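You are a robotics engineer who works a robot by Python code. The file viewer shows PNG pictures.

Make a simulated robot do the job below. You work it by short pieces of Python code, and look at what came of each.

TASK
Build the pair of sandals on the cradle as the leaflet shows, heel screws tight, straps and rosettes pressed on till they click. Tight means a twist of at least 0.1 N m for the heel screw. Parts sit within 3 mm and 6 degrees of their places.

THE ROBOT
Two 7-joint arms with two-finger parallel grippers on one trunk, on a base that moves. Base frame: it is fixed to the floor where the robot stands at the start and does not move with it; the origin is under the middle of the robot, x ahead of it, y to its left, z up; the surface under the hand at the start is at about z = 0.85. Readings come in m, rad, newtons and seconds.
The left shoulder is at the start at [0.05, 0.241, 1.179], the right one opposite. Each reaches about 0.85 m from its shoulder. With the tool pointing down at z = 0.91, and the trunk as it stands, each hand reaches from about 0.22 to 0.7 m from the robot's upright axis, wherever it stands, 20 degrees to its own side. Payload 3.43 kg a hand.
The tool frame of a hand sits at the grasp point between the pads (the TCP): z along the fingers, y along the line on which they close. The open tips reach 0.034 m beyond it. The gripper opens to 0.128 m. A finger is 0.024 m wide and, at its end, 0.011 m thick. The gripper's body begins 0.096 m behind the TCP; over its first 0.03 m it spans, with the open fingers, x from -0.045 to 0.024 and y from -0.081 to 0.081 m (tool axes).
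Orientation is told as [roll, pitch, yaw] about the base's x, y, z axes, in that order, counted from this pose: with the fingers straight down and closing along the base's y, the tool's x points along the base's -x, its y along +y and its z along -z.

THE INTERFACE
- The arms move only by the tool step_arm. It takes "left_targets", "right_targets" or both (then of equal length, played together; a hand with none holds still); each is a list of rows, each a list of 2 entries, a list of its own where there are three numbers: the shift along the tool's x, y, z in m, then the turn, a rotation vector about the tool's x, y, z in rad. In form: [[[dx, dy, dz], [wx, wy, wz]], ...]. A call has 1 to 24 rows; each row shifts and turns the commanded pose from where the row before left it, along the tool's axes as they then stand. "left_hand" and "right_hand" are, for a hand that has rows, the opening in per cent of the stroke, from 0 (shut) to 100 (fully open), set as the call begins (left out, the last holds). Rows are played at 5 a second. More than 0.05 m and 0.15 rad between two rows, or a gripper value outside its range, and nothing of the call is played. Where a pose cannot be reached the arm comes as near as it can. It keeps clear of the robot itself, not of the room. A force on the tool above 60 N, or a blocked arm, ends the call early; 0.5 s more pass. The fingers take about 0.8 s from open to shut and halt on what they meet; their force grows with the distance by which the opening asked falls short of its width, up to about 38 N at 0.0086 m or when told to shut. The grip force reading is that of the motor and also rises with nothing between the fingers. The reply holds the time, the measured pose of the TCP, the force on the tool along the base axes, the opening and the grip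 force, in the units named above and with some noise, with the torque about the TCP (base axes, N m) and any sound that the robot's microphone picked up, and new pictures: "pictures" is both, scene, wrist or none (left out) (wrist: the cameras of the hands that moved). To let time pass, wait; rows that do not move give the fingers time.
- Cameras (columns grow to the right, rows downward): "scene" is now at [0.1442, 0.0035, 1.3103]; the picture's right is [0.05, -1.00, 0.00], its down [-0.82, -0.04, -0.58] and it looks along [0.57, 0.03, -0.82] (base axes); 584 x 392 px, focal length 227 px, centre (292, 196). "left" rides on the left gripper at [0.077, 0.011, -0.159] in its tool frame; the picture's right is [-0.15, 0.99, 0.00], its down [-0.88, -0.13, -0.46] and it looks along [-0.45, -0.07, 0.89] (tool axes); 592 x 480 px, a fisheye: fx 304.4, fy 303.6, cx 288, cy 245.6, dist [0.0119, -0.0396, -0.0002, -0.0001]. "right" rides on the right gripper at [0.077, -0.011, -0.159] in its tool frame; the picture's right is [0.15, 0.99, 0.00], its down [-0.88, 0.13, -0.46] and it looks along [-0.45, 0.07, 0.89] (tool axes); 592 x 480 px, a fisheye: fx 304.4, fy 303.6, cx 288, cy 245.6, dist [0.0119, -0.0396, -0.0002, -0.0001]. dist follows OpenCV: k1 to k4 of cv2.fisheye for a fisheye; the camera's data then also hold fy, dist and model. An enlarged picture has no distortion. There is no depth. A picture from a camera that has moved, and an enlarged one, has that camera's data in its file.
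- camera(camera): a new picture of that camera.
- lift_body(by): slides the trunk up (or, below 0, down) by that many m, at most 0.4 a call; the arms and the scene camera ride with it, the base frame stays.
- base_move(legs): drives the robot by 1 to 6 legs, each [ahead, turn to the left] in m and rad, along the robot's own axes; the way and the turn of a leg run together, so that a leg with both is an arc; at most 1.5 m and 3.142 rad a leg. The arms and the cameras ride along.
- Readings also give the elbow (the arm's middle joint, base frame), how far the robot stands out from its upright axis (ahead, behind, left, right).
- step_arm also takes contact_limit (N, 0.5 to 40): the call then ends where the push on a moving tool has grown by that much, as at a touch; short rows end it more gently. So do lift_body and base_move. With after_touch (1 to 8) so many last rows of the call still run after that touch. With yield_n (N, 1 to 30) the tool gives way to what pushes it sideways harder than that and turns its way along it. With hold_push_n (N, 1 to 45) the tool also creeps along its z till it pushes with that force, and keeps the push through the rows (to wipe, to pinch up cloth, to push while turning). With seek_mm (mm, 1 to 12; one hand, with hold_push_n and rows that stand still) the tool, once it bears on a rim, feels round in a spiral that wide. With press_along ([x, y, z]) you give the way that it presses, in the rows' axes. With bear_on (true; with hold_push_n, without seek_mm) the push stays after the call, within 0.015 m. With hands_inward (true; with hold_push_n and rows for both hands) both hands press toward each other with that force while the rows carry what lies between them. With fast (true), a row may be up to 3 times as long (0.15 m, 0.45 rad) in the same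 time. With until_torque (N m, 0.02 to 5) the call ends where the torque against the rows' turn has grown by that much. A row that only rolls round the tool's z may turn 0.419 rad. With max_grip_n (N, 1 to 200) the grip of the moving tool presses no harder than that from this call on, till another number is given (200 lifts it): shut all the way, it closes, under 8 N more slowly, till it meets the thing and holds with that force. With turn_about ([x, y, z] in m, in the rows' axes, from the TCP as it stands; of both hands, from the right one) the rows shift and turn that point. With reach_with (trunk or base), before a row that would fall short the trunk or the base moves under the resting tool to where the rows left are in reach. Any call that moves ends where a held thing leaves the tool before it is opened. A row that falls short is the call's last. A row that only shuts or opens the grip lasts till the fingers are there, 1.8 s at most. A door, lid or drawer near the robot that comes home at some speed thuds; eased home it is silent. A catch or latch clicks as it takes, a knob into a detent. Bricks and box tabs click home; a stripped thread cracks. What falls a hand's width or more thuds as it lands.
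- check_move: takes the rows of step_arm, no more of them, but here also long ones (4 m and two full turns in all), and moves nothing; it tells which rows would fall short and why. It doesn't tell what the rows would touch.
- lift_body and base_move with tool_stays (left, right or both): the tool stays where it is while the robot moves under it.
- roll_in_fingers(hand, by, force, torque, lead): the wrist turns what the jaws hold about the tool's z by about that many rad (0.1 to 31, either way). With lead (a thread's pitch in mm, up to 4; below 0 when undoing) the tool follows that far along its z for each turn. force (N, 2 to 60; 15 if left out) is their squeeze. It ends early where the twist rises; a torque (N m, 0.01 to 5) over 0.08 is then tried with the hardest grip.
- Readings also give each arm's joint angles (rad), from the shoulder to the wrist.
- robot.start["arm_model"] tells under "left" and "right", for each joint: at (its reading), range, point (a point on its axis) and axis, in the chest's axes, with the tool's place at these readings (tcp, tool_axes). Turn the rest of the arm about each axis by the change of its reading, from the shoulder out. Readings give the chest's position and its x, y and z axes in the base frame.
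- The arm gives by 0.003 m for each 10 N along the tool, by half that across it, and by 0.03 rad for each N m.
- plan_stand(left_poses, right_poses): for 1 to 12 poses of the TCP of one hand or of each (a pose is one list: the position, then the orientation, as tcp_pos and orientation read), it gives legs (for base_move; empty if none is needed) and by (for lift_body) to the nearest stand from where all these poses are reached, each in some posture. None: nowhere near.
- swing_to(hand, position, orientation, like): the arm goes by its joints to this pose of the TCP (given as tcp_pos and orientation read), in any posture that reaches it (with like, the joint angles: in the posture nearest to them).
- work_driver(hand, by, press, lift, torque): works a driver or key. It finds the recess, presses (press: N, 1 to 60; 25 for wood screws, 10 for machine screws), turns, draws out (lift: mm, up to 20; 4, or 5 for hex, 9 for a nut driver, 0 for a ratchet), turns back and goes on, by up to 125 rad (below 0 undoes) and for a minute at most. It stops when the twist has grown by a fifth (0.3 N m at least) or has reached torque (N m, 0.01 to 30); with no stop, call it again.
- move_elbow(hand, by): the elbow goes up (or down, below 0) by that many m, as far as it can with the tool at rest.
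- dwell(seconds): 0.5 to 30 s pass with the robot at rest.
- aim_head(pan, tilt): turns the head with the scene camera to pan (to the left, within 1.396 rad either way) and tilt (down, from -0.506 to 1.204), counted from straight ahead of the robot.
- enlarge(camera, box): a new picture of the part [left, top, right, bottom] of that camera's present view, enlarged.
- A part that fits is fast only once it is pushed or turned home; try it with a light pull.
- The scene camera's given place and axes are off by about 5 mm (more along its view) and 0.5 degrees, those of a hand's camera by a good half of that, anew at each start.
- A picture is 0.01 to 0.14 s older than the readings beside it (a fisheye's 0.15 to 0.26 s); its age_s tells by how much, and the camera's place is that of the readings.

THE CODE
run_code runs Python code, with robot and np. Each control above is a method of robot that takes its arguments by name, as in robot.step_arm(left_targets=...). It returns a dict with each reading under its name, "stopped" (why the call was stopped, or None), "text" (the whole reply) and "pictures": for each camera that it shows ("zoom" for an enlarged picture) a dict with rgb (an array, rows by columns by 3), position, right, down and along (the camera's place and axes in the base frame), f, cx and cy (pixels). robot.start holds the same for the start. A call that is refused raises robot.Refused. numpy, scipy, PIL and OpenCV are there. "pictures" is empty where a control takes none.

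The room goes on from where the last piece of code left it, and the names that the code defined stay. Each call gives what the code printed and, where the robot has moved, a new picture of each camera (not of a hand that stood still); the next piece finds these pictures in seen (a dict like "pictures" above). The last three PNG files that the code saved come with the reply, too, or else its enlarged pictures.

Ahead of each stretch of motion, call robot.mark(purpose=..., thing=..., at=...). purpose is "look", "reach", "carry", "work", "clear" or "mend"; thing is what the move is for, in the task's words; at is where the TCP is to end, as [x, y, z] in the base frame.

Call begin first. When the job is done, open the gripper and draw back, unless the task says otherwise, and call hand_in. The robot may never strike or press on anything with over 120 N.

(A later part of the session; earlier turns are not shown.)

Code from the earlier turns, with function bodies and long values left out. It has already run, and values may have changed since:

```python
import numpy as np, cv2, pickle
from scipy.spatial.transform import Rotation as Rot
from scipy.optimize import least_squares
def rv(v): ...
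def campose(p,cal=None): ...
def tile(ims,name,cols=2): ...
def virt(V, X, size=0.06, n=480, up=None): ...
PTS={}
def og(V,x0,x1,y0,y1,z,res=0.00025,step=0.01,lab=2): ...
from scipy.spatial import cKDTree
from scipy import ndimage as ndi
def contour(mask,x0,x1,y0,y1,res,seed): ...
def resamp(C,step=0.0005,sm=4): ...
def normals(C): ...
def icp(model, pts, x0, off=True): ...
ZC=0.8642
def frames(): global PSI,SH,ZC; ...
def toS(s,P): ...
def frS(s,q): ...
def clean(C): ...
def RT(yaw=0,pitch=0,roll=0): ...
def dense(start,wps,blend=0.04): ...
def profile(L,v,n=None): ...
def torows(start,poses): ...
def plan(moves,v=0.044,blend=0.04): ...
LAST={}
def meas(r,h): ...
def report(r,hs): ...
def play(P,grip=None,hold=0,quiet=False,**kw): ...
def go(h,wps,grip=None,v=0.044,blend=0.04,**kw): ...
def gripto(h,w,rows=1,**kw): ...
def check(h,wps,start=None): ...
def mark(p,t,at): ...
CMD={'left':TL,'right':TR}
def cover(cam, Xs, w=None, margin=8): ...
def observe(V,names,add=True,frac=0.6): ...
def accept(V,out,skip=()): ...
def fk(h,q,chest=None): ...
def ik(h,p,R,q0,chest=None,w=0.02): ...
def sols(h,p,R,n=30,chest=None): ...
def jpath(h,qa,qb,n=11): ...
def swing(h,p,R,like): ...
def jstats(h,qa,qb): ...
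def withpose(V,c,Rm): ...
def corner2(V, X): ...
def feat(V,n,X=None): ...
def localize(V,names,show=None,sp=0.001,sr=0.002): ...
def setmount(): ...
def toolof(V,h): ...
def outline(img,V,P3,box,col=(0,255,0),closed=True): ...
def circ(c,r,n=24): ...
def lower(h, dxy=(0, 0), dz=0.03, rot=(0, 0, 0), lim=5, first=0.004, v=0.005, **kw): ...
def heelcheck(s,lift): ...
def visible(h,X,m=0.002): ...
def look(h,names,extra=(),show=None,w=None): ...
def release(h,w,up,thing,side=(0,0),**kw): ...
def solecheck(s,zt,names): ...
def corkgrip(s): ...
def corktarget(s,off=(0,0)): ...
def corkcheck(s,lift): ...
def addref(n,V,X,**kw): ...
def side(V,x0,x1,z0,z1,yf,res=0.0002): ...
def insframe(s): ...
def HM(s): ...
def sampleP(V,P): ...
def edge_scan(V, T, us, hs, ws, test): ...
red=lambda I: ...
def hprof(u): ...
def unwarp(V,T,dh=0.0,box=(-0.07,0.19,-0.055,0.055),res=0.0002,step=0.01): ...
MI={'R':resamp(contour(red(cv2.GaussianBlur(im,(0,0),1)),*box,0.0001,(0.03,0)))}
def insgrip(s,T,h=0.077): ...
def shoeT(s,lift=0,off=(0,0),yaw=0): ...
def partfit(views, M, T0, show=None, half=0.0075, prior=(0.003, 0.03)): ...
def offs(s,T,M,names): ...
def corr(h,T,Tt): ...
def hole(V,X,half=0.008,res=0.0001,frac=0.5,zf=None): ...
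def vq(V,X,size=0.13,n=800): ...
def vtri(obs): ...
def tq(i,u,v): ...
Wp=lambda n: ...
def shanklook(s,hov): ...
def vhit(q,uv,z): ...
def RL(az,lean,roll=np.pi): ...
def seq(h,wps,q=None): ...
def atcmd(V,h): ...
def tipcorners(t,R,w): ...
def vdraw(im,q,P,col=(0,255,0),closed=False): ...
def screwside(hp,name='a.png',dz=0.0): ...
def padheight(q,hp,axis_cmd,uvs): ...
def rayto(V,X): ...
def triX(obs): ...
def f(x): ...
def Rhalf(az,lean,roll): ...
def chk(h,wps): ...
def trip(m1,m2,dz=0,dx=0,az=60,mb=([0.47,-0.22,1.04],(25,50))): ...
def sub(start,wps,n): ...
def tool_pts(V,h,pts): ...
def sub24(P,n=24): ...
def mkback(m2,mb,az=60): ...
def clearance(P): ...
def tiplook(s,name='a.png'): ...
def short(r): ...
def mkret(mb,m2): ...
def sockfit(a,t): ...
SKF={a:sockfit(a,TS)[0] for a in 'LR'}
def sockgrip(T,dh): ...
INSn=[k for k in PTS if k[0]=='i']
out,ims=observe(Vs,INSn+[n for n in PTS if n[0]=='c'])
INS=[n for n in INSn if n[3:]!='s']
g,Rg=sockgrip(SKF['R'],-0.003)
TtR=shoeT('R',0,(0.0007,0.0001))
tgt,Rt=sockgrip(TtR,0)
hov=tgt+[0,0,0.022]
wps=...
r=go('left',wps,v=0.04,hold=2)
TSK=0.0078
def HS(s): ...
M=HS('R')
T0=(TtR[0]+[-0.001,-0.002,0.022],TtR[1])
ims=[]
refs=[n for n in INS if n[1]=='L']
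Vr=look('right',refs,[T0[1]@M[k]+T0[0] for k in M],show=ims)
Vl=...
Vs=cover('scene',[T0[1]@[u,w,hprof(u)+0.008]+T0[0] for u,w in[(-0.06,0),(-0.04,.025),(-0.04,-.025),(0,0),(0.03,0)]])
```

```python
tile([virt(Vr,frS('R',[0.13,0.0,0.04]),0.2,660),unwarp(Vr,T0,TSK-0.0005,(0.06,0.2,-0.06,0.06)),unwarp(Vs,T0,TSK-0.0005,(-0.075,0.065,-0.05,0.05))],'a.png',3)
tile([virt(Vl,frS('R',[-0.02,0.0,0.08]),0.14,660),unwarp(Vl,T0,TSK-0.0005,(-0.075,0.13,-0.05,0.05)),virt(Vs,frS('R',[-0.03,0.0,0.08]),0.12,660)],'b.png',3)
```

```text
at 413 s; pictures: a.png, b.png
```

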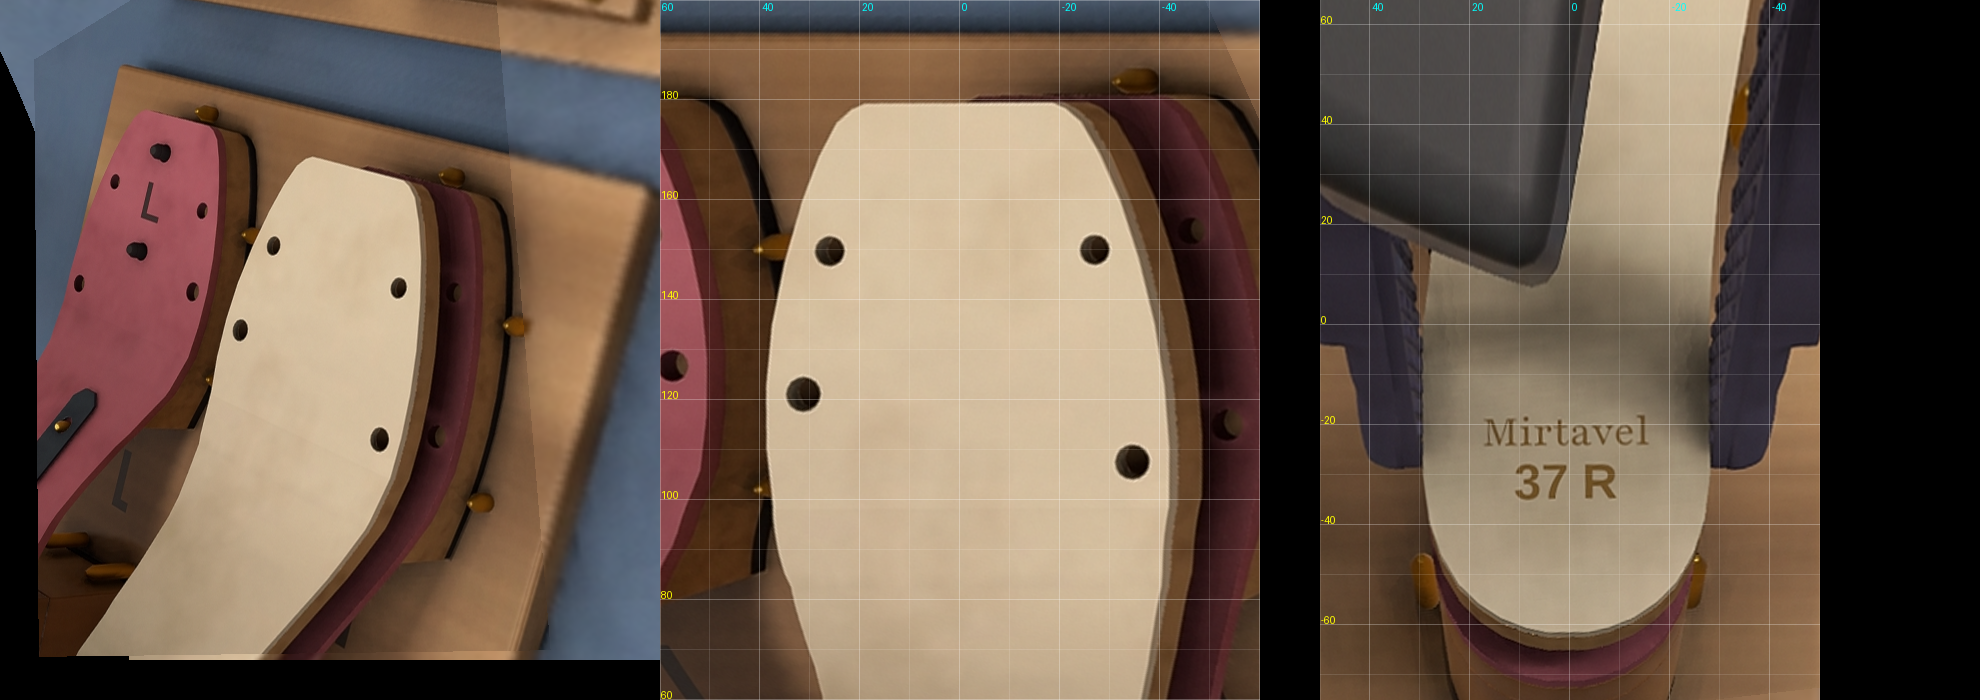

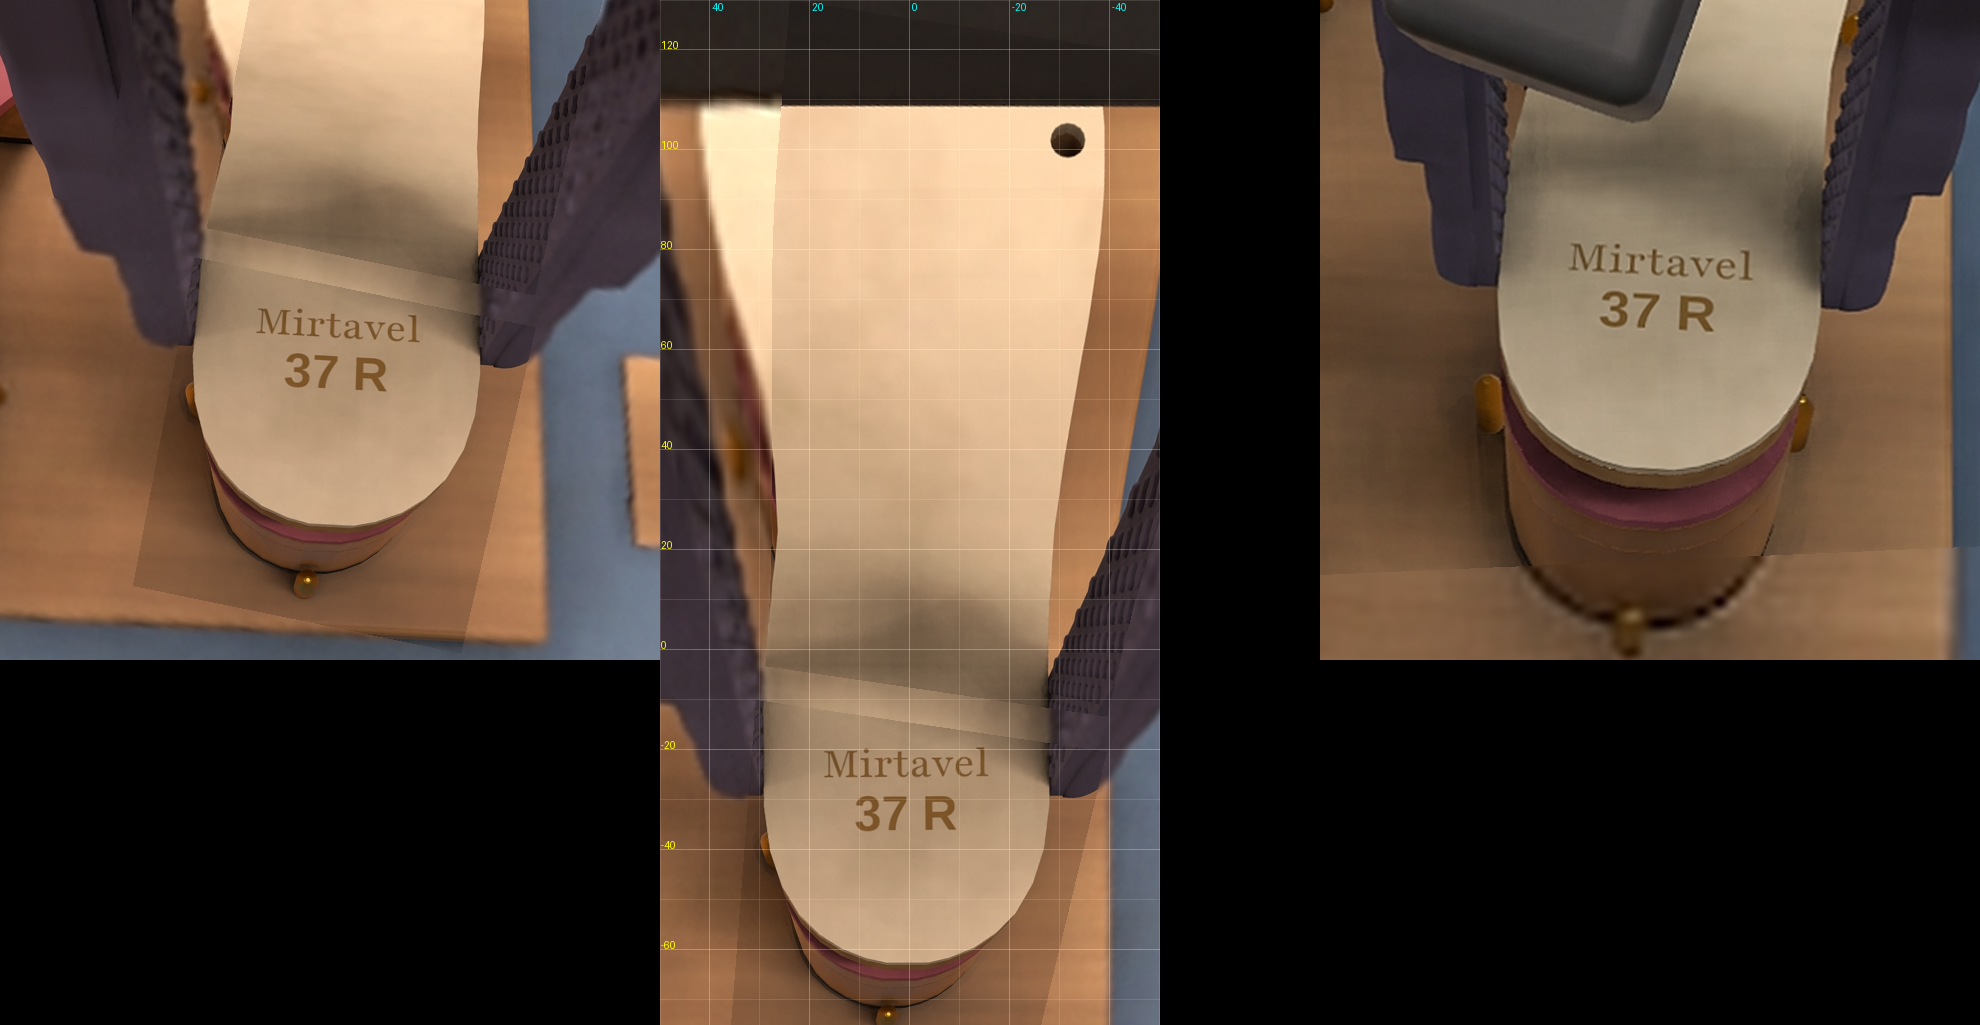

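```python
print(type(MI['R']),np.shape(MI['R']),np.min(MI['R'],0),np.max(MI['R'],0))
def look2(h,nm,extra=(),show=None,w=None):
    V=cover(h,[PTS[n] for n in nm]+list(extra),w)
    Vf=localize(V,nm,show);t,R=toolof(Vf,h)
    print('tool-cmd',np.round((t-CMD[h][0])*1000,2),'mrad',np.round(Rot.from_matrix(R@CMD[h][1].T).as_rotvec()*1000,1))
    return Vf
ims=[]
Vr=look2('right',['iL_lf','iL_rf','iL_lr','iL_rr','iR_rf','iR_rr'],[T0[1]@M[k]+T0[0] for k in M]+[T0[1]@[0.18,w,0.026]+T0[0] for w in(-.02,0.02)],show=ims)
def edgerays(V,T,C,sel,dh,rng=0.003,step=6):
    N=normals(C);idx=np.where(sel)[0][::step];t=np.arange(-rng,rng,0.00005);out=[]
    Q=C[idx][:,None,:]+t[None,:,None]*N[idx][:,None,:]
    P=np.concatenate([Q,(hprof(Q[...,0])+dh)[...,None]],-1)@T[1].T+T[0]
    I=sampleP(V,P).astype(np.float32).mean(2);G=-ndi.gaussian_filter1d(I,3,axis=1,order=1)
    c,_=campose(V[0])
    for j,i in enumerate(idx):
        g_=G[j];k=np.argmax(g_[5:-5])+5
        # first strong fall going outward
        pk=[a for a in range(5,len(t)-5) if g_[a]>=g_[a-1] and g_[a]>g_[a+1] and g_[a]>0.45*g_[k]]
        if not pk: continue
        k=pk[0];out.append((c,(P[j,k]-c)/np.linalg.norm(P[j,k]-c)))
    return out
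def sockfit(s,T0,holes,edges,dh=TSK-0.0005,show=None,prior=(0.004,0.04)):
    M=HS(s);C=MI[s];tr=cKDTree(C);N=normals(C);T=T0
    for it in range(3):
        ob=[];sh=[]
        for V,names in holes:
            for n in names:
                X=T[1]@M[n]+T[0];P,im,dd=hole(V,X,frac=0.7,half=0.009 if it==0 else 0.0065)
                c,_=campose(V[0]);ob.append((n,c,(P-c)/np.linalg.norm(P-c),dd));sh.append(cv2.resize(im,(120,120)))
        E=[edgerays(V,T,C,f_(C),dh,0.004 if it==0 else 0.0015) for V,f_ in edges]
        cen=np.array([0.06,0,0.04])
        def pose(x):
            R=rv(x[3:6])@T0[1];return T0[0]+T0[1]@cen+x[:3]-R@cen,R
        def f(x,split=False):
            t,R=pose(x);r=[];re=[]
            for n,c,dr,dd in ob:
                v=R@M[n]+t-c;r.append((v-dr*(v@dr))/0.00025)
            for e in E:
                c=(np.array([a[0] for a in e])-t)@R;D=np.array([a[1] for a in e])@R
                u=np.full(len(c),0.0)
                for _ in range(6):
                    k=(hprof(u)+dh-c[:,2])/D[:,2];q=c+D*k[:,None];u=q[:,0]
                _,i=tr.query(q[:,:2]);re.append((((q[:,:2]-C[i])*N[i]).sum(1)-x[6])/0.00025)
            if split: return r,re
            return np.r_[np.ravel(r),np.concatenate([a*min(1,np.sqrt(6/len(a))) for a in re]),x[:3]/prior[0],x[3:6]/prior[1],x[6]/0.0005]
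        s_=least_squares(f,np.zeros(7),x_scale=1e-3,loss='cauchy',f_scale=2);T=pose(s_.x)
    r,re=f(s_.x,True)
    print('holes',[(o[0],round(float(np.linalg.norm(e))*.25,2),round(o[3]*1000,1)) for o,e in zip(ob,r)],'edges',[(len(a),round(float(np.median(a))*.25,2),round(float(np.std(a))*.25,2)) for a in re],'off',round(s_.x[6]*1000,2))
    if show is not None: show+=sh
    return T
heel=lambda C:C[:,0]<-0.034
T=sockfit('R',T0,[(Vr,list(M)),(Vl,['rr'])],[(Vs,heel),(Vl,heel),(Vl,lambda C:(C[:,0]>0.03)&(C[:,0]<0.1)&(C[:,1]<0))],show=ims)
MM={'d':np.array([-.045,0,.061]),'m':np.array([.1278,0,.0185]),'t':np.array([.1658,0,.0185])}
offs('R',T,MM,MM);tile(ims,'b.png',11)
```

```text
<class 'numpy.ndarray'> (1129, 2) [-0.0598 -0.041 ] [0.1795 0.0412]
cam corr [ 1.34 -2.93 -0.02 -0.26 -1.91 -2.32] res {'iL_lf': 0.1, 'iL_rf': 0.1, 'iL_lr': 0.07, 'iL_rr': 0.16, 'iR_rf': 1.65, 'iR_rr': 2.55}
tool-cmd [-2.36 -1.67  2.09] mrad [ 0.6 -4.2 -5.5]
holes [('rf', 0.24, np.float64(6.0)), ('lf', 0.16, np.float64(6.0)), ('rr', 0.18, np.float64(7.0)), ('lr', 0.08, np.float64(7.0)), ('rr', 0.82, np.float64(7.0))] edges [(29, -0.0, 0.14), (24, 0.17, 0.69), (24, -0.02, 0.06)] off 0.26
  d [-0.48 -1.37 19.48]  m [-0.88 -0.47 17.88]  t [-0.89 -0.32 17.53]  rot mrad [4.6 9.3 4. ]
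at 413 s; pictures: b.png
```

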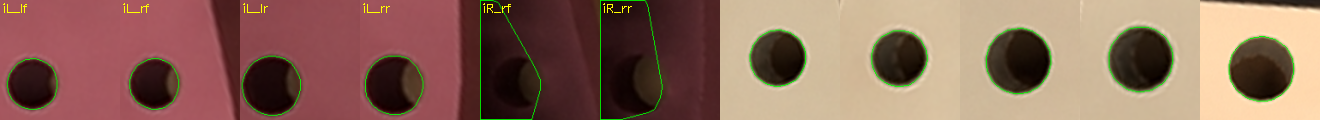

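```python
ims=[]
Vr=look2('right',['iL_lf','iL_rf','iL_lr','iL_rr'],[T0[1]@M[k]+T0[0] for k in M]+[T0[1]@[0.18,w,0.026]+T0[0] for w in(-.02,0.02)],show=ims)
# cradle board corners as further references
cr=[frS('R',[-0.085,-0.055,0]),frS('L',[-0.085,0.055,0]),frS('R',[0.2,-0.055,0]),frS('L',[0.2,0.055,0])]
Vc=cover('scene',cr+[PTS['iL_lr']])
tile([og(Vc,c[0]-.03,c[0]+.03,c[1]-.03,c[1]+.03,ZC,0.000125,0.005) for c in cr],'a.png',4)
Vl=cover('left',[T0[1]@[u,w,hprof(u)+0.008]+T0[0] for u,w in[(-0.06,0),(-0.04,.025),(-0.04,-.025),(0,0),(.107,-.033),(.06,-.033)]]+cr[:2]+[PTS['iL_lr']],w=120)
tile([og(Vl,c[0]-.03,c[0]+.03,c[1]-.03,c[1]+.03,ZC,0.000125,0.005) for c in cr[:2]]+[og(Vr,c[0]-.03,c[0]+.03,c[1]-.03,c[1]+.03,ZC,0.000125,0.005) for c in cr[2:]],'b.png',4)
```

```text
cam corr [ 1.94 -1.22 -0.74 -1.17 -1.52 -0.93] res {'iL_lf': 0.02, 'iL_rf': 0.02, 'iL_lr': 0.03, 'iL_rr': 0.05}
tool-cmd [-1.81 -0.12  1.38] mrad [-0.3 -3.8 -4.1]
at 413 s; pictures: a.png, b.png
```

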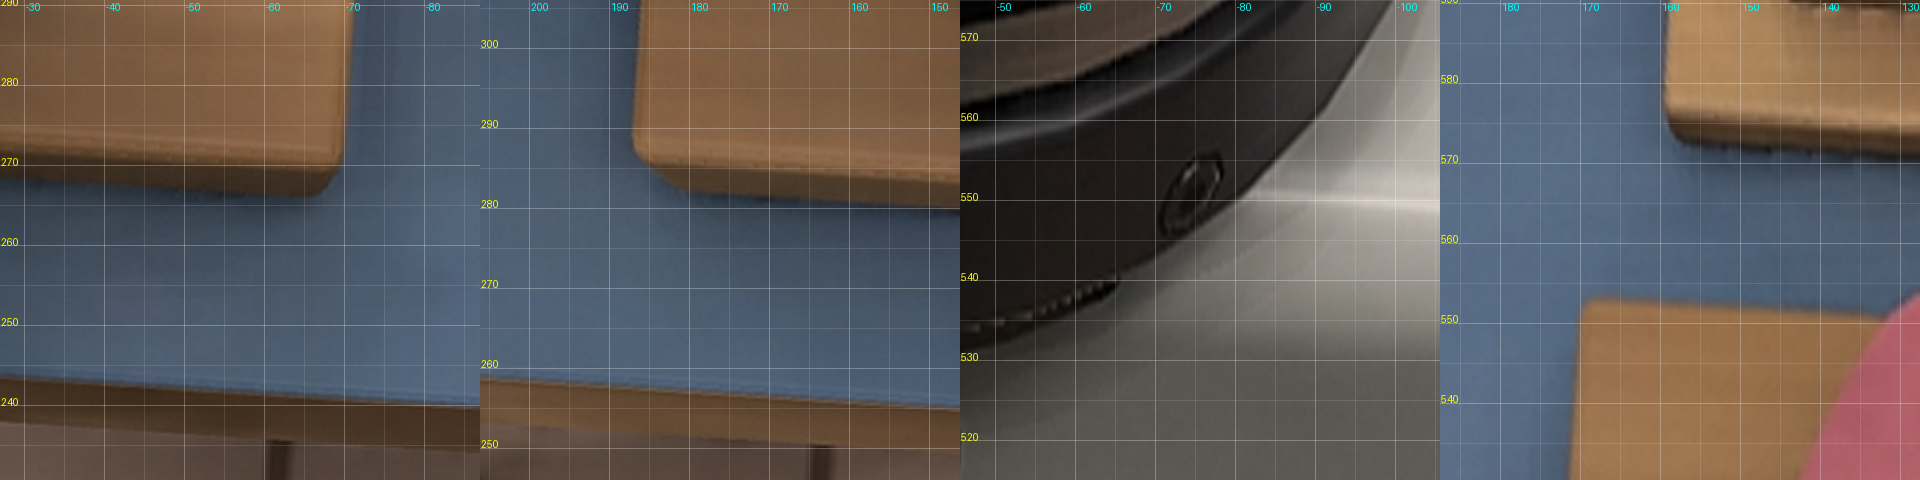

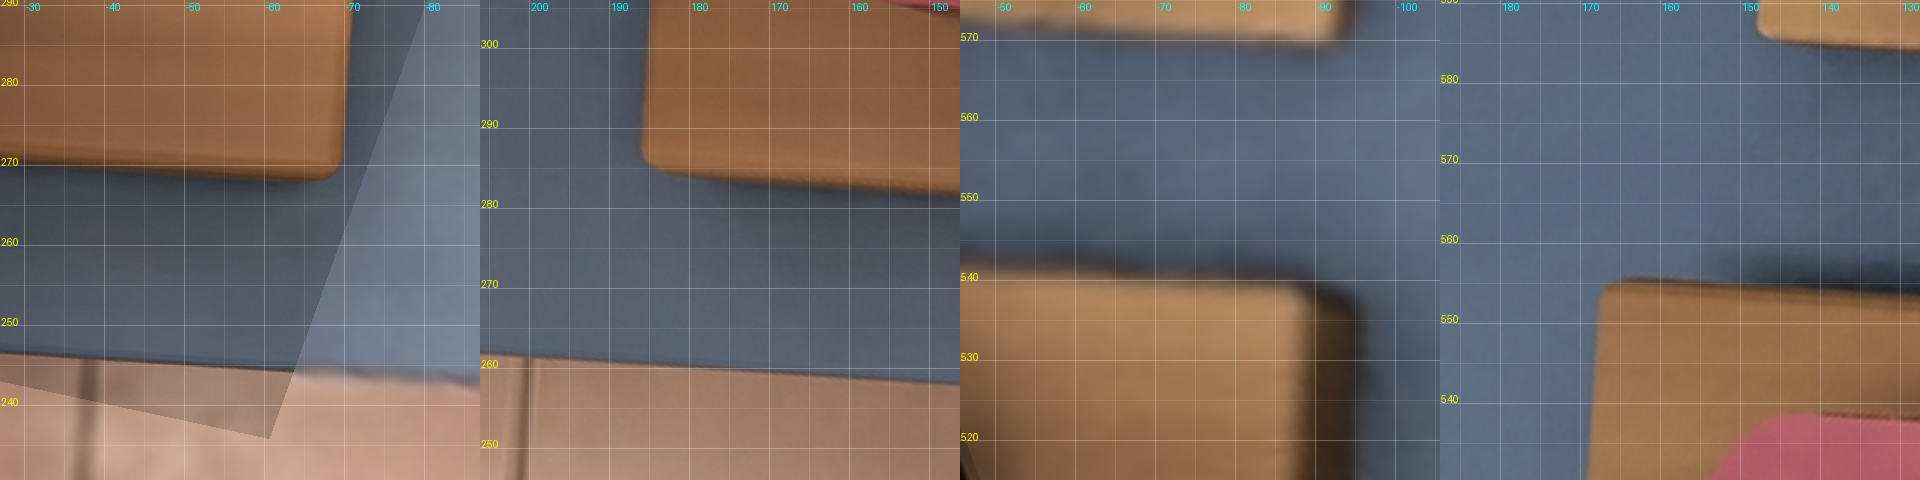

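```python
T1=sockfit('R',T0,[(Vr,list(M)),(Vl,['rr'])],[(Vs,heel),(Vl,lambda C:(C[:,0]<-0.034)&(np.abs(C[:,1])>0.016)),(Vl,lambda C:(C[:,0]>0.03)&(C[:,0]<0.1)&(C[:,1]<0))]);offs('R',T1,MM,MM)
T2=sockfit('R',T0,[(Vr,list(M))],[(Vs,heel),(Vr,lambda C:(C[:,0]>0.178)&(C[:,1]>0))]);offs('R',T2,MM,MM)
T3=sockfit('R',T0,[(Vr,list(M))],[(Vs,heel),(Vs,lambda C:(C[:,0]>0.03)&(C[:,0]<0.06)&(C[:,1]<0)),(Vr,lambda C:(C[:,0]>0.03)&(C[:,0]<0.1)&(C[:,1]>0))]);offs('R',T3,MM,MM)
print(np.round(toS('R',meas(LAST,'left')[0])*1000,1))
```

```text
holes [('rf', 0.14, np.float64(6.0)), ('lf', 0.17, np.float64(6.0)), ('rr', 0.19, np.float64(7.0)), ('lr', 0.18, np.float64(7.0)), ('rr', 1.36, np.float64(7.0))] edges [(29, -0.06, 0.13), (14, 0.3, 0.63), (24, -0.03, 0.07)] off 0.35
  d [-0.38 -1.47 19.33]  m [-0.68 -0.27 18.15]  t [-0.68  0.   17.89]  rot mrad [-0.4  6.9  7.1]
holes [('rf', 0.08, np.float64(6.0)), ('lf', 0.06, np.float64(6.0)), ('rr', 0.13, np.float64(7.0)), ('lr', 0.05, np.float64(7.0))] edges [(29, 0.01, 0.05), (9, 0.02, 0.02)] off 0.08
  d [-0.4  -1.49 18.85]  m [-0.41 -0.85 18.8 ]  t [-0.41 -0.65 18.79]  rot mrad [-6.5  0.3  5.3]
holes [('rf', 0.03, np.float64(6.0)), ('lf', 0.11, np.float64(6.0)), ('rr', 0.12, np.float64(7.0)), ('lr', 0.11, np.float64(7.0))] edges [(29, 0.04, 0.14), (11, -0.04, 0.04), (24, 0.06, 0.2)] off 0.25
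  d [-0.33 -1.34 19.16]  m [-0.56 -0.25 18.25]  t [-0.56  0.01 18.05]  rot mrad [-1.4  5.3  6.7]
[-13.4  -2.5 118.5]
at 413 s; pictures: none, as the robot has not moved
```

```python
def avgT(Ts):
    R=Rot.from_matrix(np.array([t[1] for t in Ts])).mean().as_matrix();cen=np.array([0.06,0,0.04])
    return np.mean([t[0]+t[1]@cen for t in Ts],0)-R@cen,R
T=avgT([T1,T2,T3])
dl,rot=corr('left',T,(TtR[0]+[0,0,0.009],TtR[1]))
p,R=CMD['left'];r=go('left',[(p+dl,rv(rot)@R)],v=0.006,contact_limit=4,hold=2)
def sockmeas(s,T0,refs,ims=None,hs=None):
    M=HS(s)
    Vr=look2('right',refs,[T0[1]@M[k]+T0[0] for k in M]+[T0[1]@[0.18,w,0.026]+T0[0] for w in(-.02,0.02)]+[T0[1]@[0.06,0.03,0.04]+T0[0]],show=ims)
    Vs=cover('scene',[T0[1]@[u,w,hprof(u)+0.008]+T0[0] for u,w in[(-0.06,0),(-0.04,.025),(-0.04,-.025),(0,0),(0.03,0)]])
    T=sockfit(s,T0,[(Vr,hs or list(M))],[(Vs,heel),(Vr,lambda C:(C[:,0]>0.178)&(C[:,1]>0)),(Vr,lambda C:(C[:,0]>0.06)&(C[:,0]<0.1)&(C[:,1]>0))],show=ims,prior=(0.002,0.008));offs(s,T,MM,MM)
    return T,Vr,Vs
ims=[];T,Vr,Vs=sockmeas('R',(TtR[0]+[0,0,0.009],TtR[1]),['iL_lf','iL_rf','iL_lr','iL_rr'],ims);tile(ims,'b.png',8)
tile([virt(Vr,frS('R',[0.13,0.0,0.03]),0.16,660),virt(Vs,frS('R',[-0.03,0.0,0.07]),0.1,660)],'a.png')
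```

```text
corr [ 1.    1.16 -9.97] [ 2.5 -4.3 -6.4]
left t=414.2 tcp [337.6  -5.7 973.3] err [-0.3 -0.2 -0.5] mrad [ 2. -4. -1.] F [0.0, 0.3, -0.8] T [-0.01, 0.03, 0.0] w 0.0575 gf 30.0
  STOP: None | ["left joints allow a turn about the tool's z of: [4.538, -2.094]"]
cam corr [ 1.85 -1.29 -0.71 -0.99 -1.54 -0.94] res {'iL_lf': 0.03, 'iL_rf': 0.02, 'iL_lr': 0.03, 'iL_rr': 0.06}
tool-cmd [-1.83 -0.19  1.31] mrad [-0.4 -3.6 -4.1]
holes [('rf', 0.05, np.float64(6.0)), ('lf', 0.12, np.float64(6.0)), ('rr', 0.15, np.float64(7.0)), ('lr', 0.11, np.float64(7.0))] edges [(29, -0.0, 0.1), (9, -0.0, 0.03), (14, 0.03, 0.2)] off 0.2
  d [1.04 1.2  9.44]  m [ 1.19  0.76 10.05]  t [ 1.19  0.67 10.19]  rot mrad [-0.9 -3.6 -2.3]
at 414 s; pictures: scene, left, b.png, a.png
```

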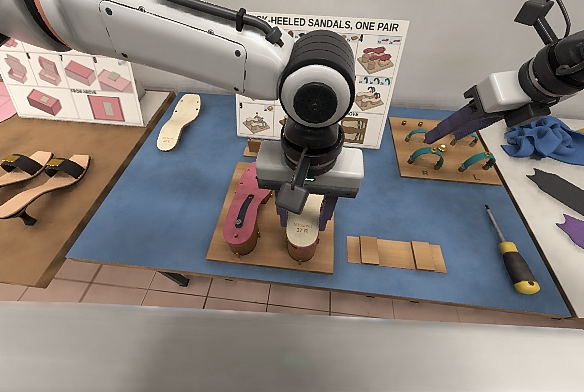

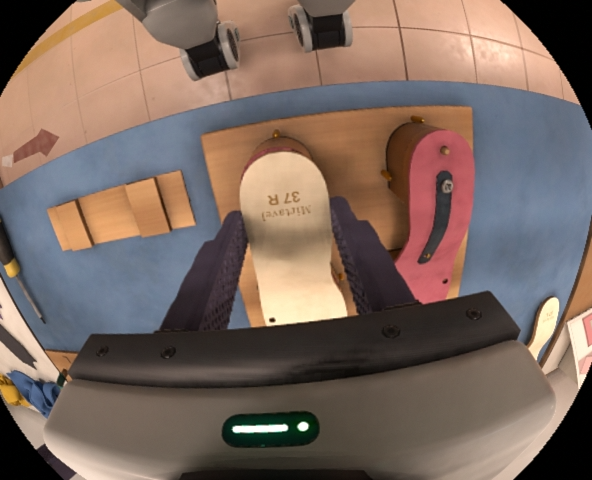

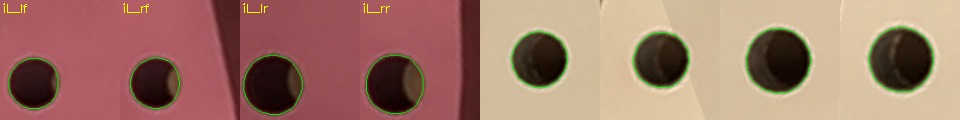

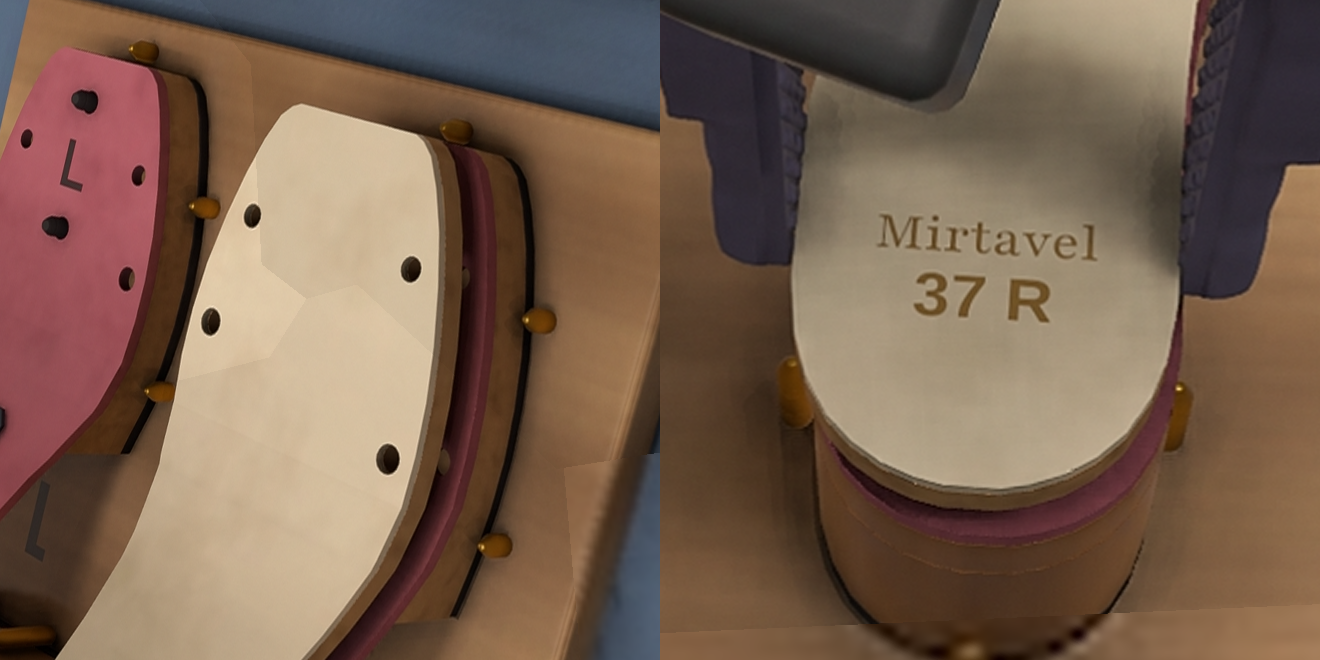

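```python
r=lower('left',(-0.0004,-0.0006),0.014,rot=(0,0.002,0.001),lim=7,first=0.002,v=0.003)
if not r['stopped']: print('no touch')
print(np.round(toS('R',meas(LAST,'left')[0])*1000,1))
r=play({'left':[CMD['left']]},hold=1)
ims=[];T,Vr,Vs=sockmeas('R',(TtR[0]+[0,0,0.001],TtR[1]),['iL_lf','iL_rf','iL_lr','iL_rr'],ims);tile(ims,'b.png',8)
tile([virt(Vr,frS('R',[0.13,0.0,0.03]),0.16,660),virt(Vs,frS('R',[-0.03,0.0,0.07]),0.1,660)],'a.png')
```

```text
left t=415.9 tcp [336.7  -7.1 969.7] err [-0.8 -1.   9.9] mrad [ 1. -3. -0.] F [-0.6, 0.0, 0.3] T [-0.02, 0.05, -0.03] w 0.0573 gf 29.3
  STOP: stopped in row 6 (left hand): the force on the tool changed by as much as was asked; the commanded pose now lies on the row's line, as far along as the tool got | ["left joints allow a turn about the tool's z of: [4.538, -2.094]", "stopped in row 6 (left hand): the force on the tool changed by as much as was asked; the commanded pose now lies on the row's line, as far along as the tool got"]
[-12.5  -0.3 104.2]
left t=416.3 tcp [336.7  -7.  969.7] err [-0.8 -0.9  0. ] mrad [ 1. -3. -0.] F [-0.3, -0.8, 0.9] T [0.02, 0.01, 0.01] w 0.0573 gf 29.8
  STOP: None | ["left joints allow a turn about the tool's z of: [4.538, -2.094]"]
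cam corr [ 1.92 -1.23 -0.7  -0.99 -1.53 -0.86] res {'iL_lf': 0.03, 'iL_rf': 0.02, 'iL_lr': 0.03, 'iL_rr': 0.05}
tool-cmd [-1.84 -0.22  1.42] mrad [-0.3 -3.8 -4.1]
holes [('rf', 0.02, np.float64(6.0)), ('lf', 0.13, np.float64(6.0)), ('rr', 0.14, np.float64(7.0)), ('lr', 0.13, np.float64(7.0))] edges [(29, -0.03, 0.08), (9, 0.01, 0.06), (14, 0.03, 0.2)] off 0.13
  d [1.08 1.   6.02]  m [0.18 0.18 2.52]  t [ 0.17 -0.01  1.75]  rot mrad [ 0.5 20.3 -4.9]
at 416 s; pictures: scene, left, b.png, a.png
```

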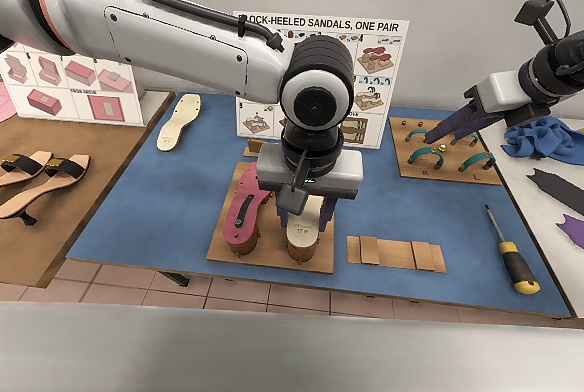

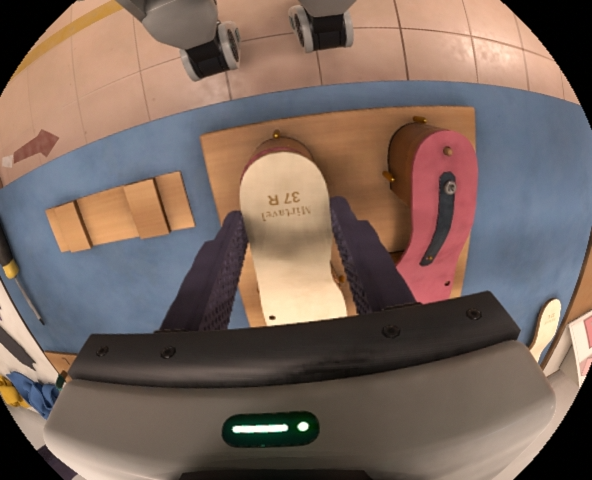

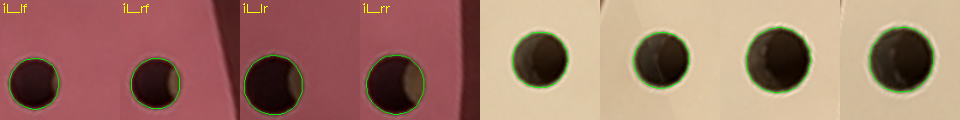

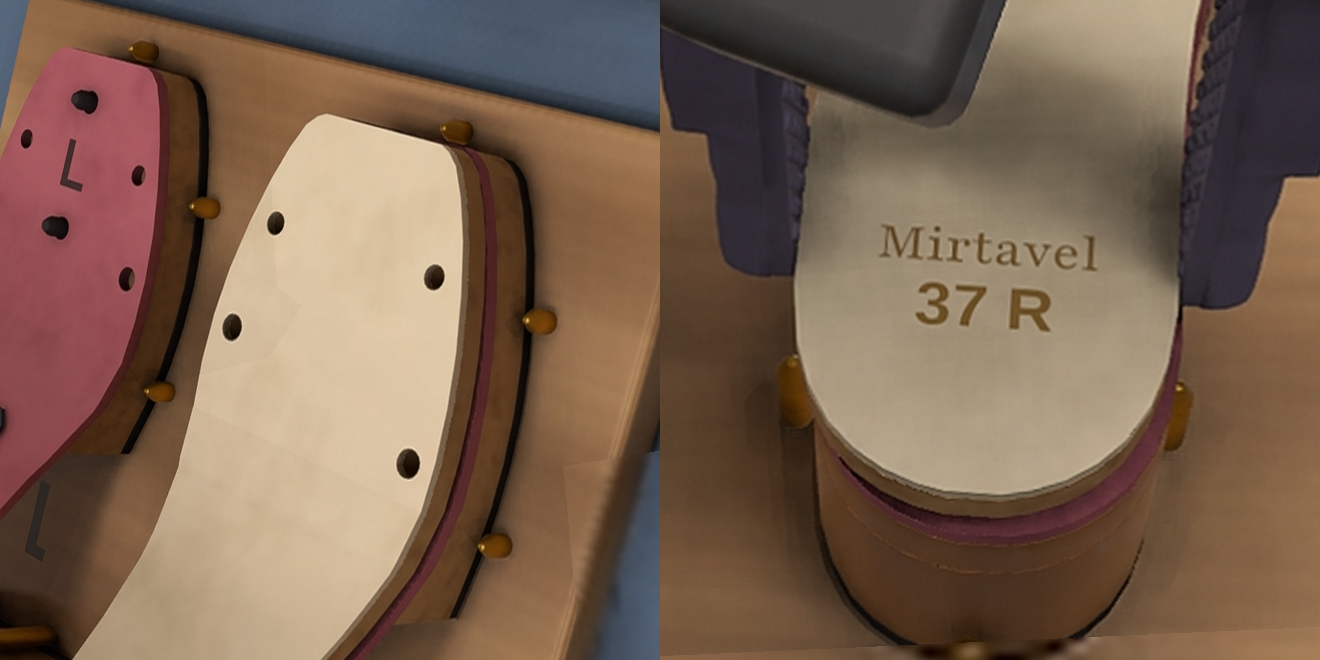

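```python
Vs=cover('scene',[frS('R',[u,w,.06]) for u,w in[(-0.06,0),(-0.04,.025),(-0.04,-.025),(0,0),(0.03,0)]]+[frS('L',[u,w,.06]) for u,w in[(-0.06,0),(-0.04,.025),(-0.04,-.025),(-.02,0)]])
def ovl(V,T,dh,s,box=(-0.07,-0.01,-0.035,0.035),res=0.0001,col=(0,255,0)):
    im=unwarp(V,T,dh,box,res,0.005);C=MI[s];uv=np.c_[(box[3]-C[:,1])/res-.5,(box[1]-C[:,0])/res-.5]
    for q in uv[::4]: cv2.circle(im,(int(round(q[0])),int(round(q[1]))),1,col,-1)
    return im
tile([ovl(Vs,shoeT('R'),-0.0035,'R'),ovl(Vs,T,TSK-0.0005,'R'),ovl(Vs,shoeT('L'),-0.0005,'L'),ovl(Vs,shoeT('L'),-0.0035,'L')],'a.png',2)
```

```text
at 416 s; pictures: a.png
```

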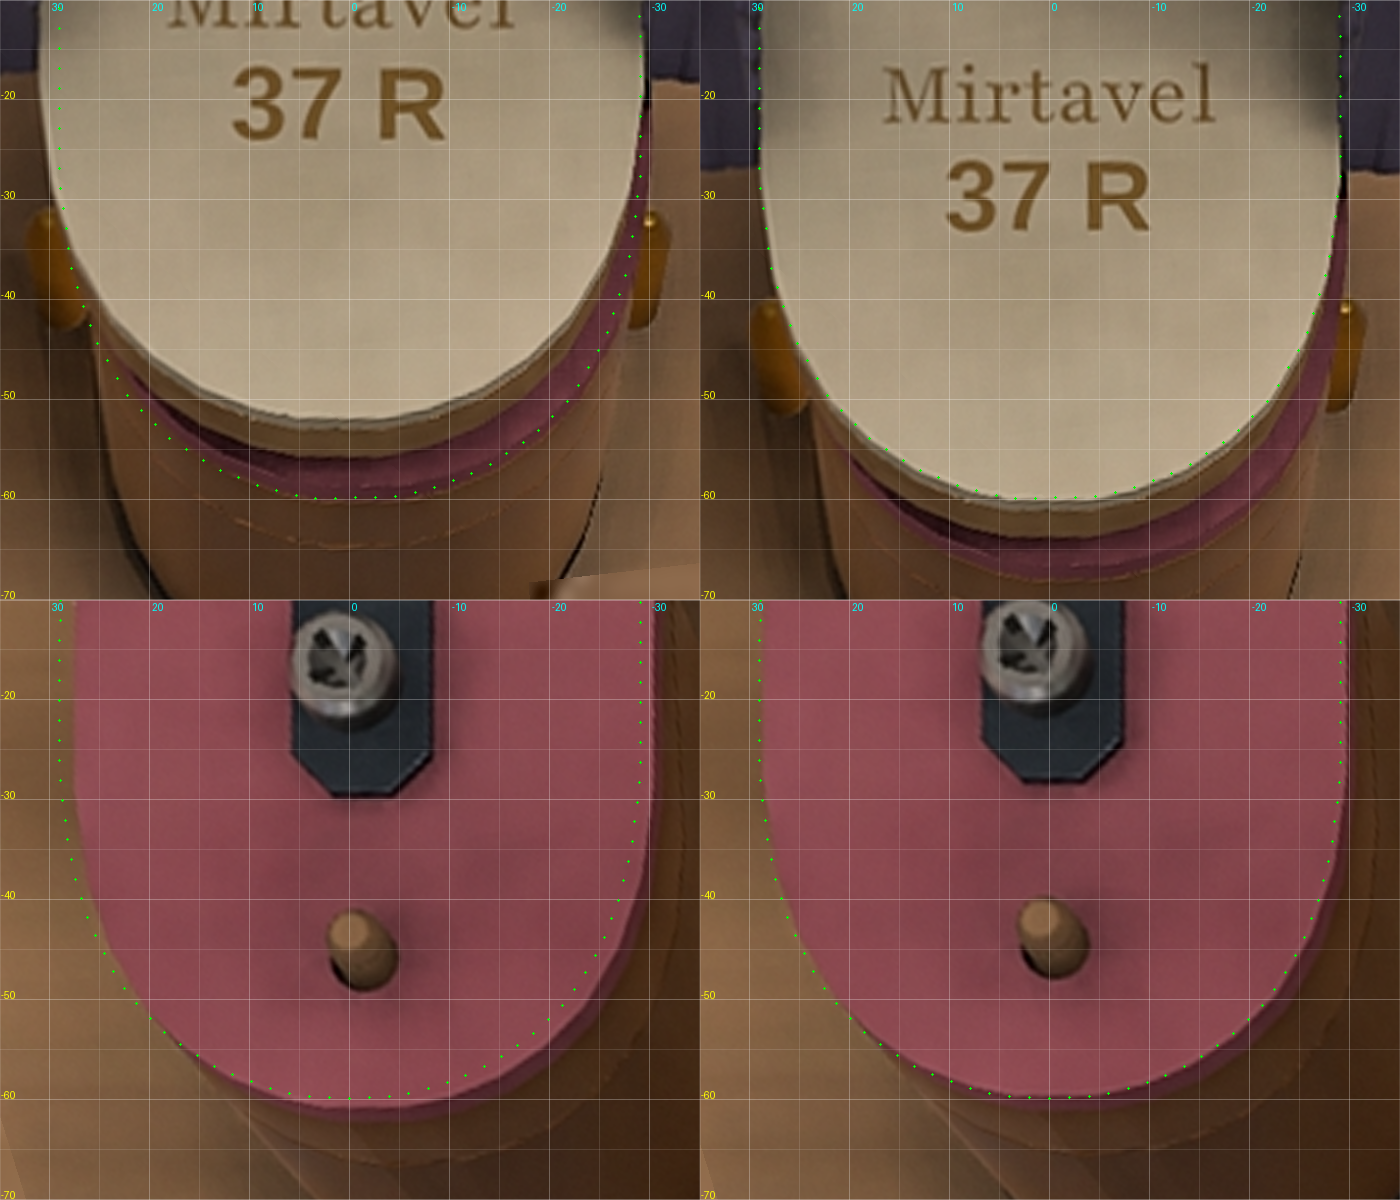

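```python
def Tfrom(s,dH,dF,lift=0):
    # pose from offsets (u,w) at the dowel and at u=0.14
    yaw=(dF[1]-dH[1])/0.185;return shoeT(s,lift,((dH[0]+dF[0])/2,dH[1]+0.045*yaw),yaw)
TtR=Tfrom('R',(0.0001,-0.0009),(0.0006,0.00005))
dl,rot=corr('left',T,(TtR[0]+[0,0,0.005],TtR[1]))
rot[1]*=0.7;dl[0]+=0.0002
r=lower('left',dl[:2],0.010,rot=rot,lim=7,first=0.0005,v=0.0025)
print(np.round(toS('R',meas(LAST,'left')[0])*1000,1))
r=play({'left':[CMD['left']]},hold=1)
ims=[];T,Vr,Vs=sockmeas('R',(TtR[0]+[0,0,0.001],TtR[1]),['iL_lf','iL_rf','iL_lr','iL_rr'],ims);tile(ims,'b.png',8)
tile([virt(Vr,frS('R',[0.13,0.0,0.03]),0.16,660),virt(Vs,frS('R',[-0.03,0.0,0.07]),0.1,660)],'a.png')
```

```text
corr [-1.59 -1.47 -0.38] [ -1.8 -20.2  10. ]
left t=418.1 tcp [335.8  -7.5 964.5] err [-0.3  0.1  4.8] mrad [ 6. -6. -1.] F [0.0, -0.1, 1.5] T [0.0, 0.01, -0.02] w 0.0573 gf 29.1
  STOP: stopped in row 6 (left hand): the force on the tool changed by as much as was asked; the commanded pose now lies on the row's line, as far along as the tool got | ["left joints allow a turn about the tool's z of: [4.538, -2.094]", "stopped in row 6 (left hand): the force on the tool changed by as much as was asked; the commanded pose now lies on the row's line, as far along as the tool got"]
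[-13.4  -0.8  99. ]
left t=418.6 tcp [335.8  -7.5 964.5] err [-0.3  0.1  0. ] mrad [ 6. -6. -1.] F [-0.3, 0.4, -0.1] T [0.01, 0.02, -0.02] w 0.0573 gf 29.7
  STOP: None | ["left joints allow a turn about the tool's z of: [4.538, -2.094]"]
cam corr [ 1.95 -1.3  -0.76 -0.95 -1.54 -0.89] res {'iL_lf': 0.03, 'iL_rf': 0.03, 'iL_lr': 0.03, 'iL_rr': 0.07}
tool-cmd [-1.83 -0.19  1.36] mrad [-0.3 -3.7 -4.1]
holes [('rf', 0.06, np.float64(6.0)), ('lf', 0.1, np.float64(6.0)), ('rr', 0.13, np.float64(7.0)), ('lr', 0.1, np.float64(7.0))] edges [(29, 0.01, 0.1), (9, 0.01, 0.04), (14, -0.0, 0.21)] off 0.19
  d [ 0.65 -0.96  0.47]  m [ 0.81 -0.    1.13]  t [0.81 0.2  1.27]  rot mrad [ 0.4 -3.8  5.5]
at 419 s; pictures: scene, left, b.png, a.png
```

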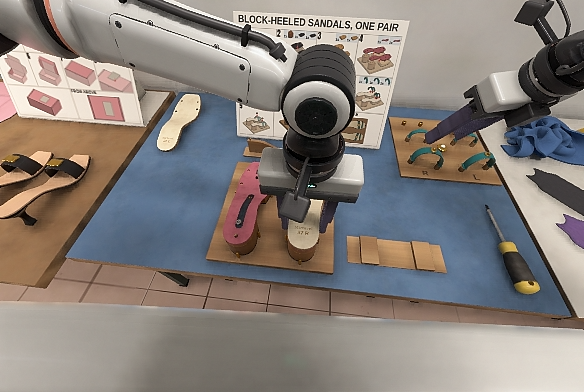

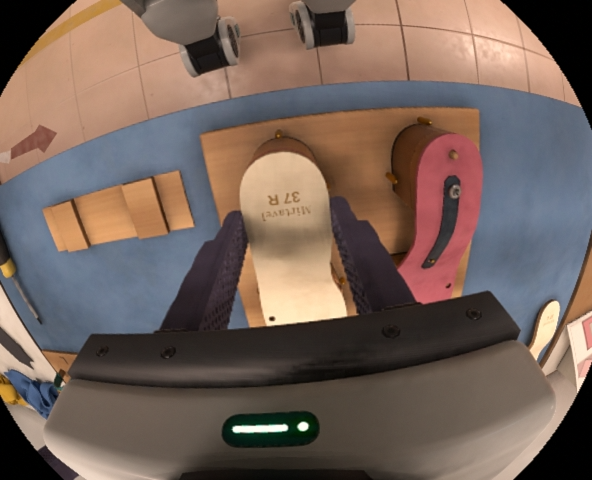

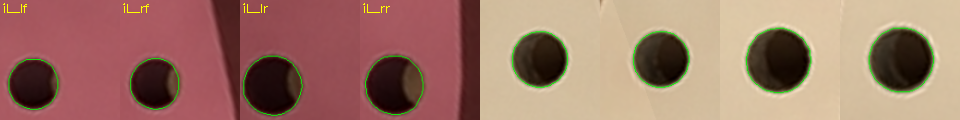

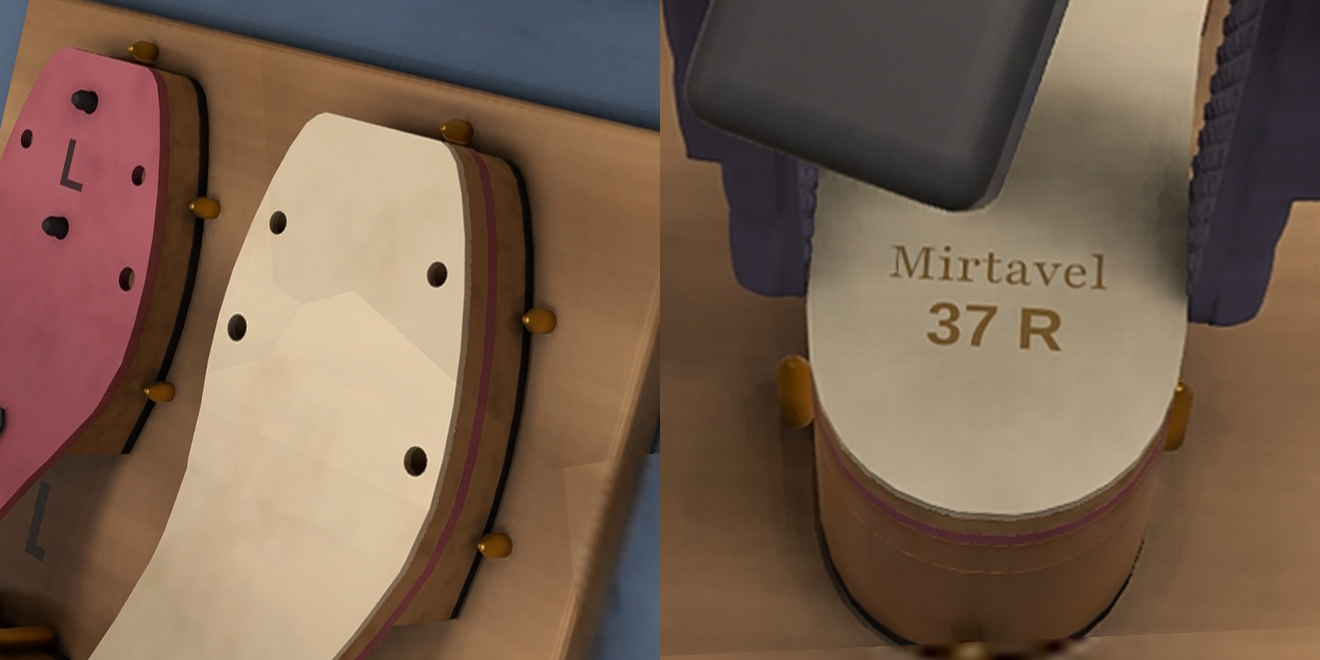

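```python
p,R=CMD['left']
mark('clear','sock 37 R',p+[0,0,0.05])
r=gripto('left',0.076,quiet=True)
s='L';g,Rg=sockgrip(SKF['L'],-0.005);hv=g-0.022*Rg[:,2]
mark('reach','sock 37 L',g)
wps=[(p+[0,0,0.065],R,0.04),(np.array([0.46,0.27,1.03]),R,0.1),(g-0.07*Rg[:,2],Rg,0.04),(hv,Rg)]
print(chk('left',wps))
r=go('left',wps,v=0.044,hold=2)
Vl=cover('left',[SKF['L'][1]@[u,w,hprof(u)+0.008]+SKF['L'][0] for u,w in[(-0.06,0),(-0.04,.025),(-0.04,-.025),(0,0),(.107,.033),(.12,-.033),(.05,0)]],w=160)
tile([ovl(Vl,SKF['L'],TSK,'L',(-0.07,0.13,-0.05,0.05),0.0002),ovl(atcmd(Vl,'left'),SKF['L'],TSK,'L',(-0.07,0.13,-0.05,0.05),0.0002)],'a.png')
```

```text
every row is in reach
left t=423.2 tcp [624.3 384.9 918.8] err [-0.7 -2.1  3.5] mrad [ 6.  2. -6.] F [0.5, -0.9, 0.2] T [0.03, 0.0, -0.01] w 0.0764 gf 0.0
  STOP: None | ["left joints allow a turn about the tool's z of: [3.142, -2.793]"]
at 423 s; pictures: scene, left, a.png
```

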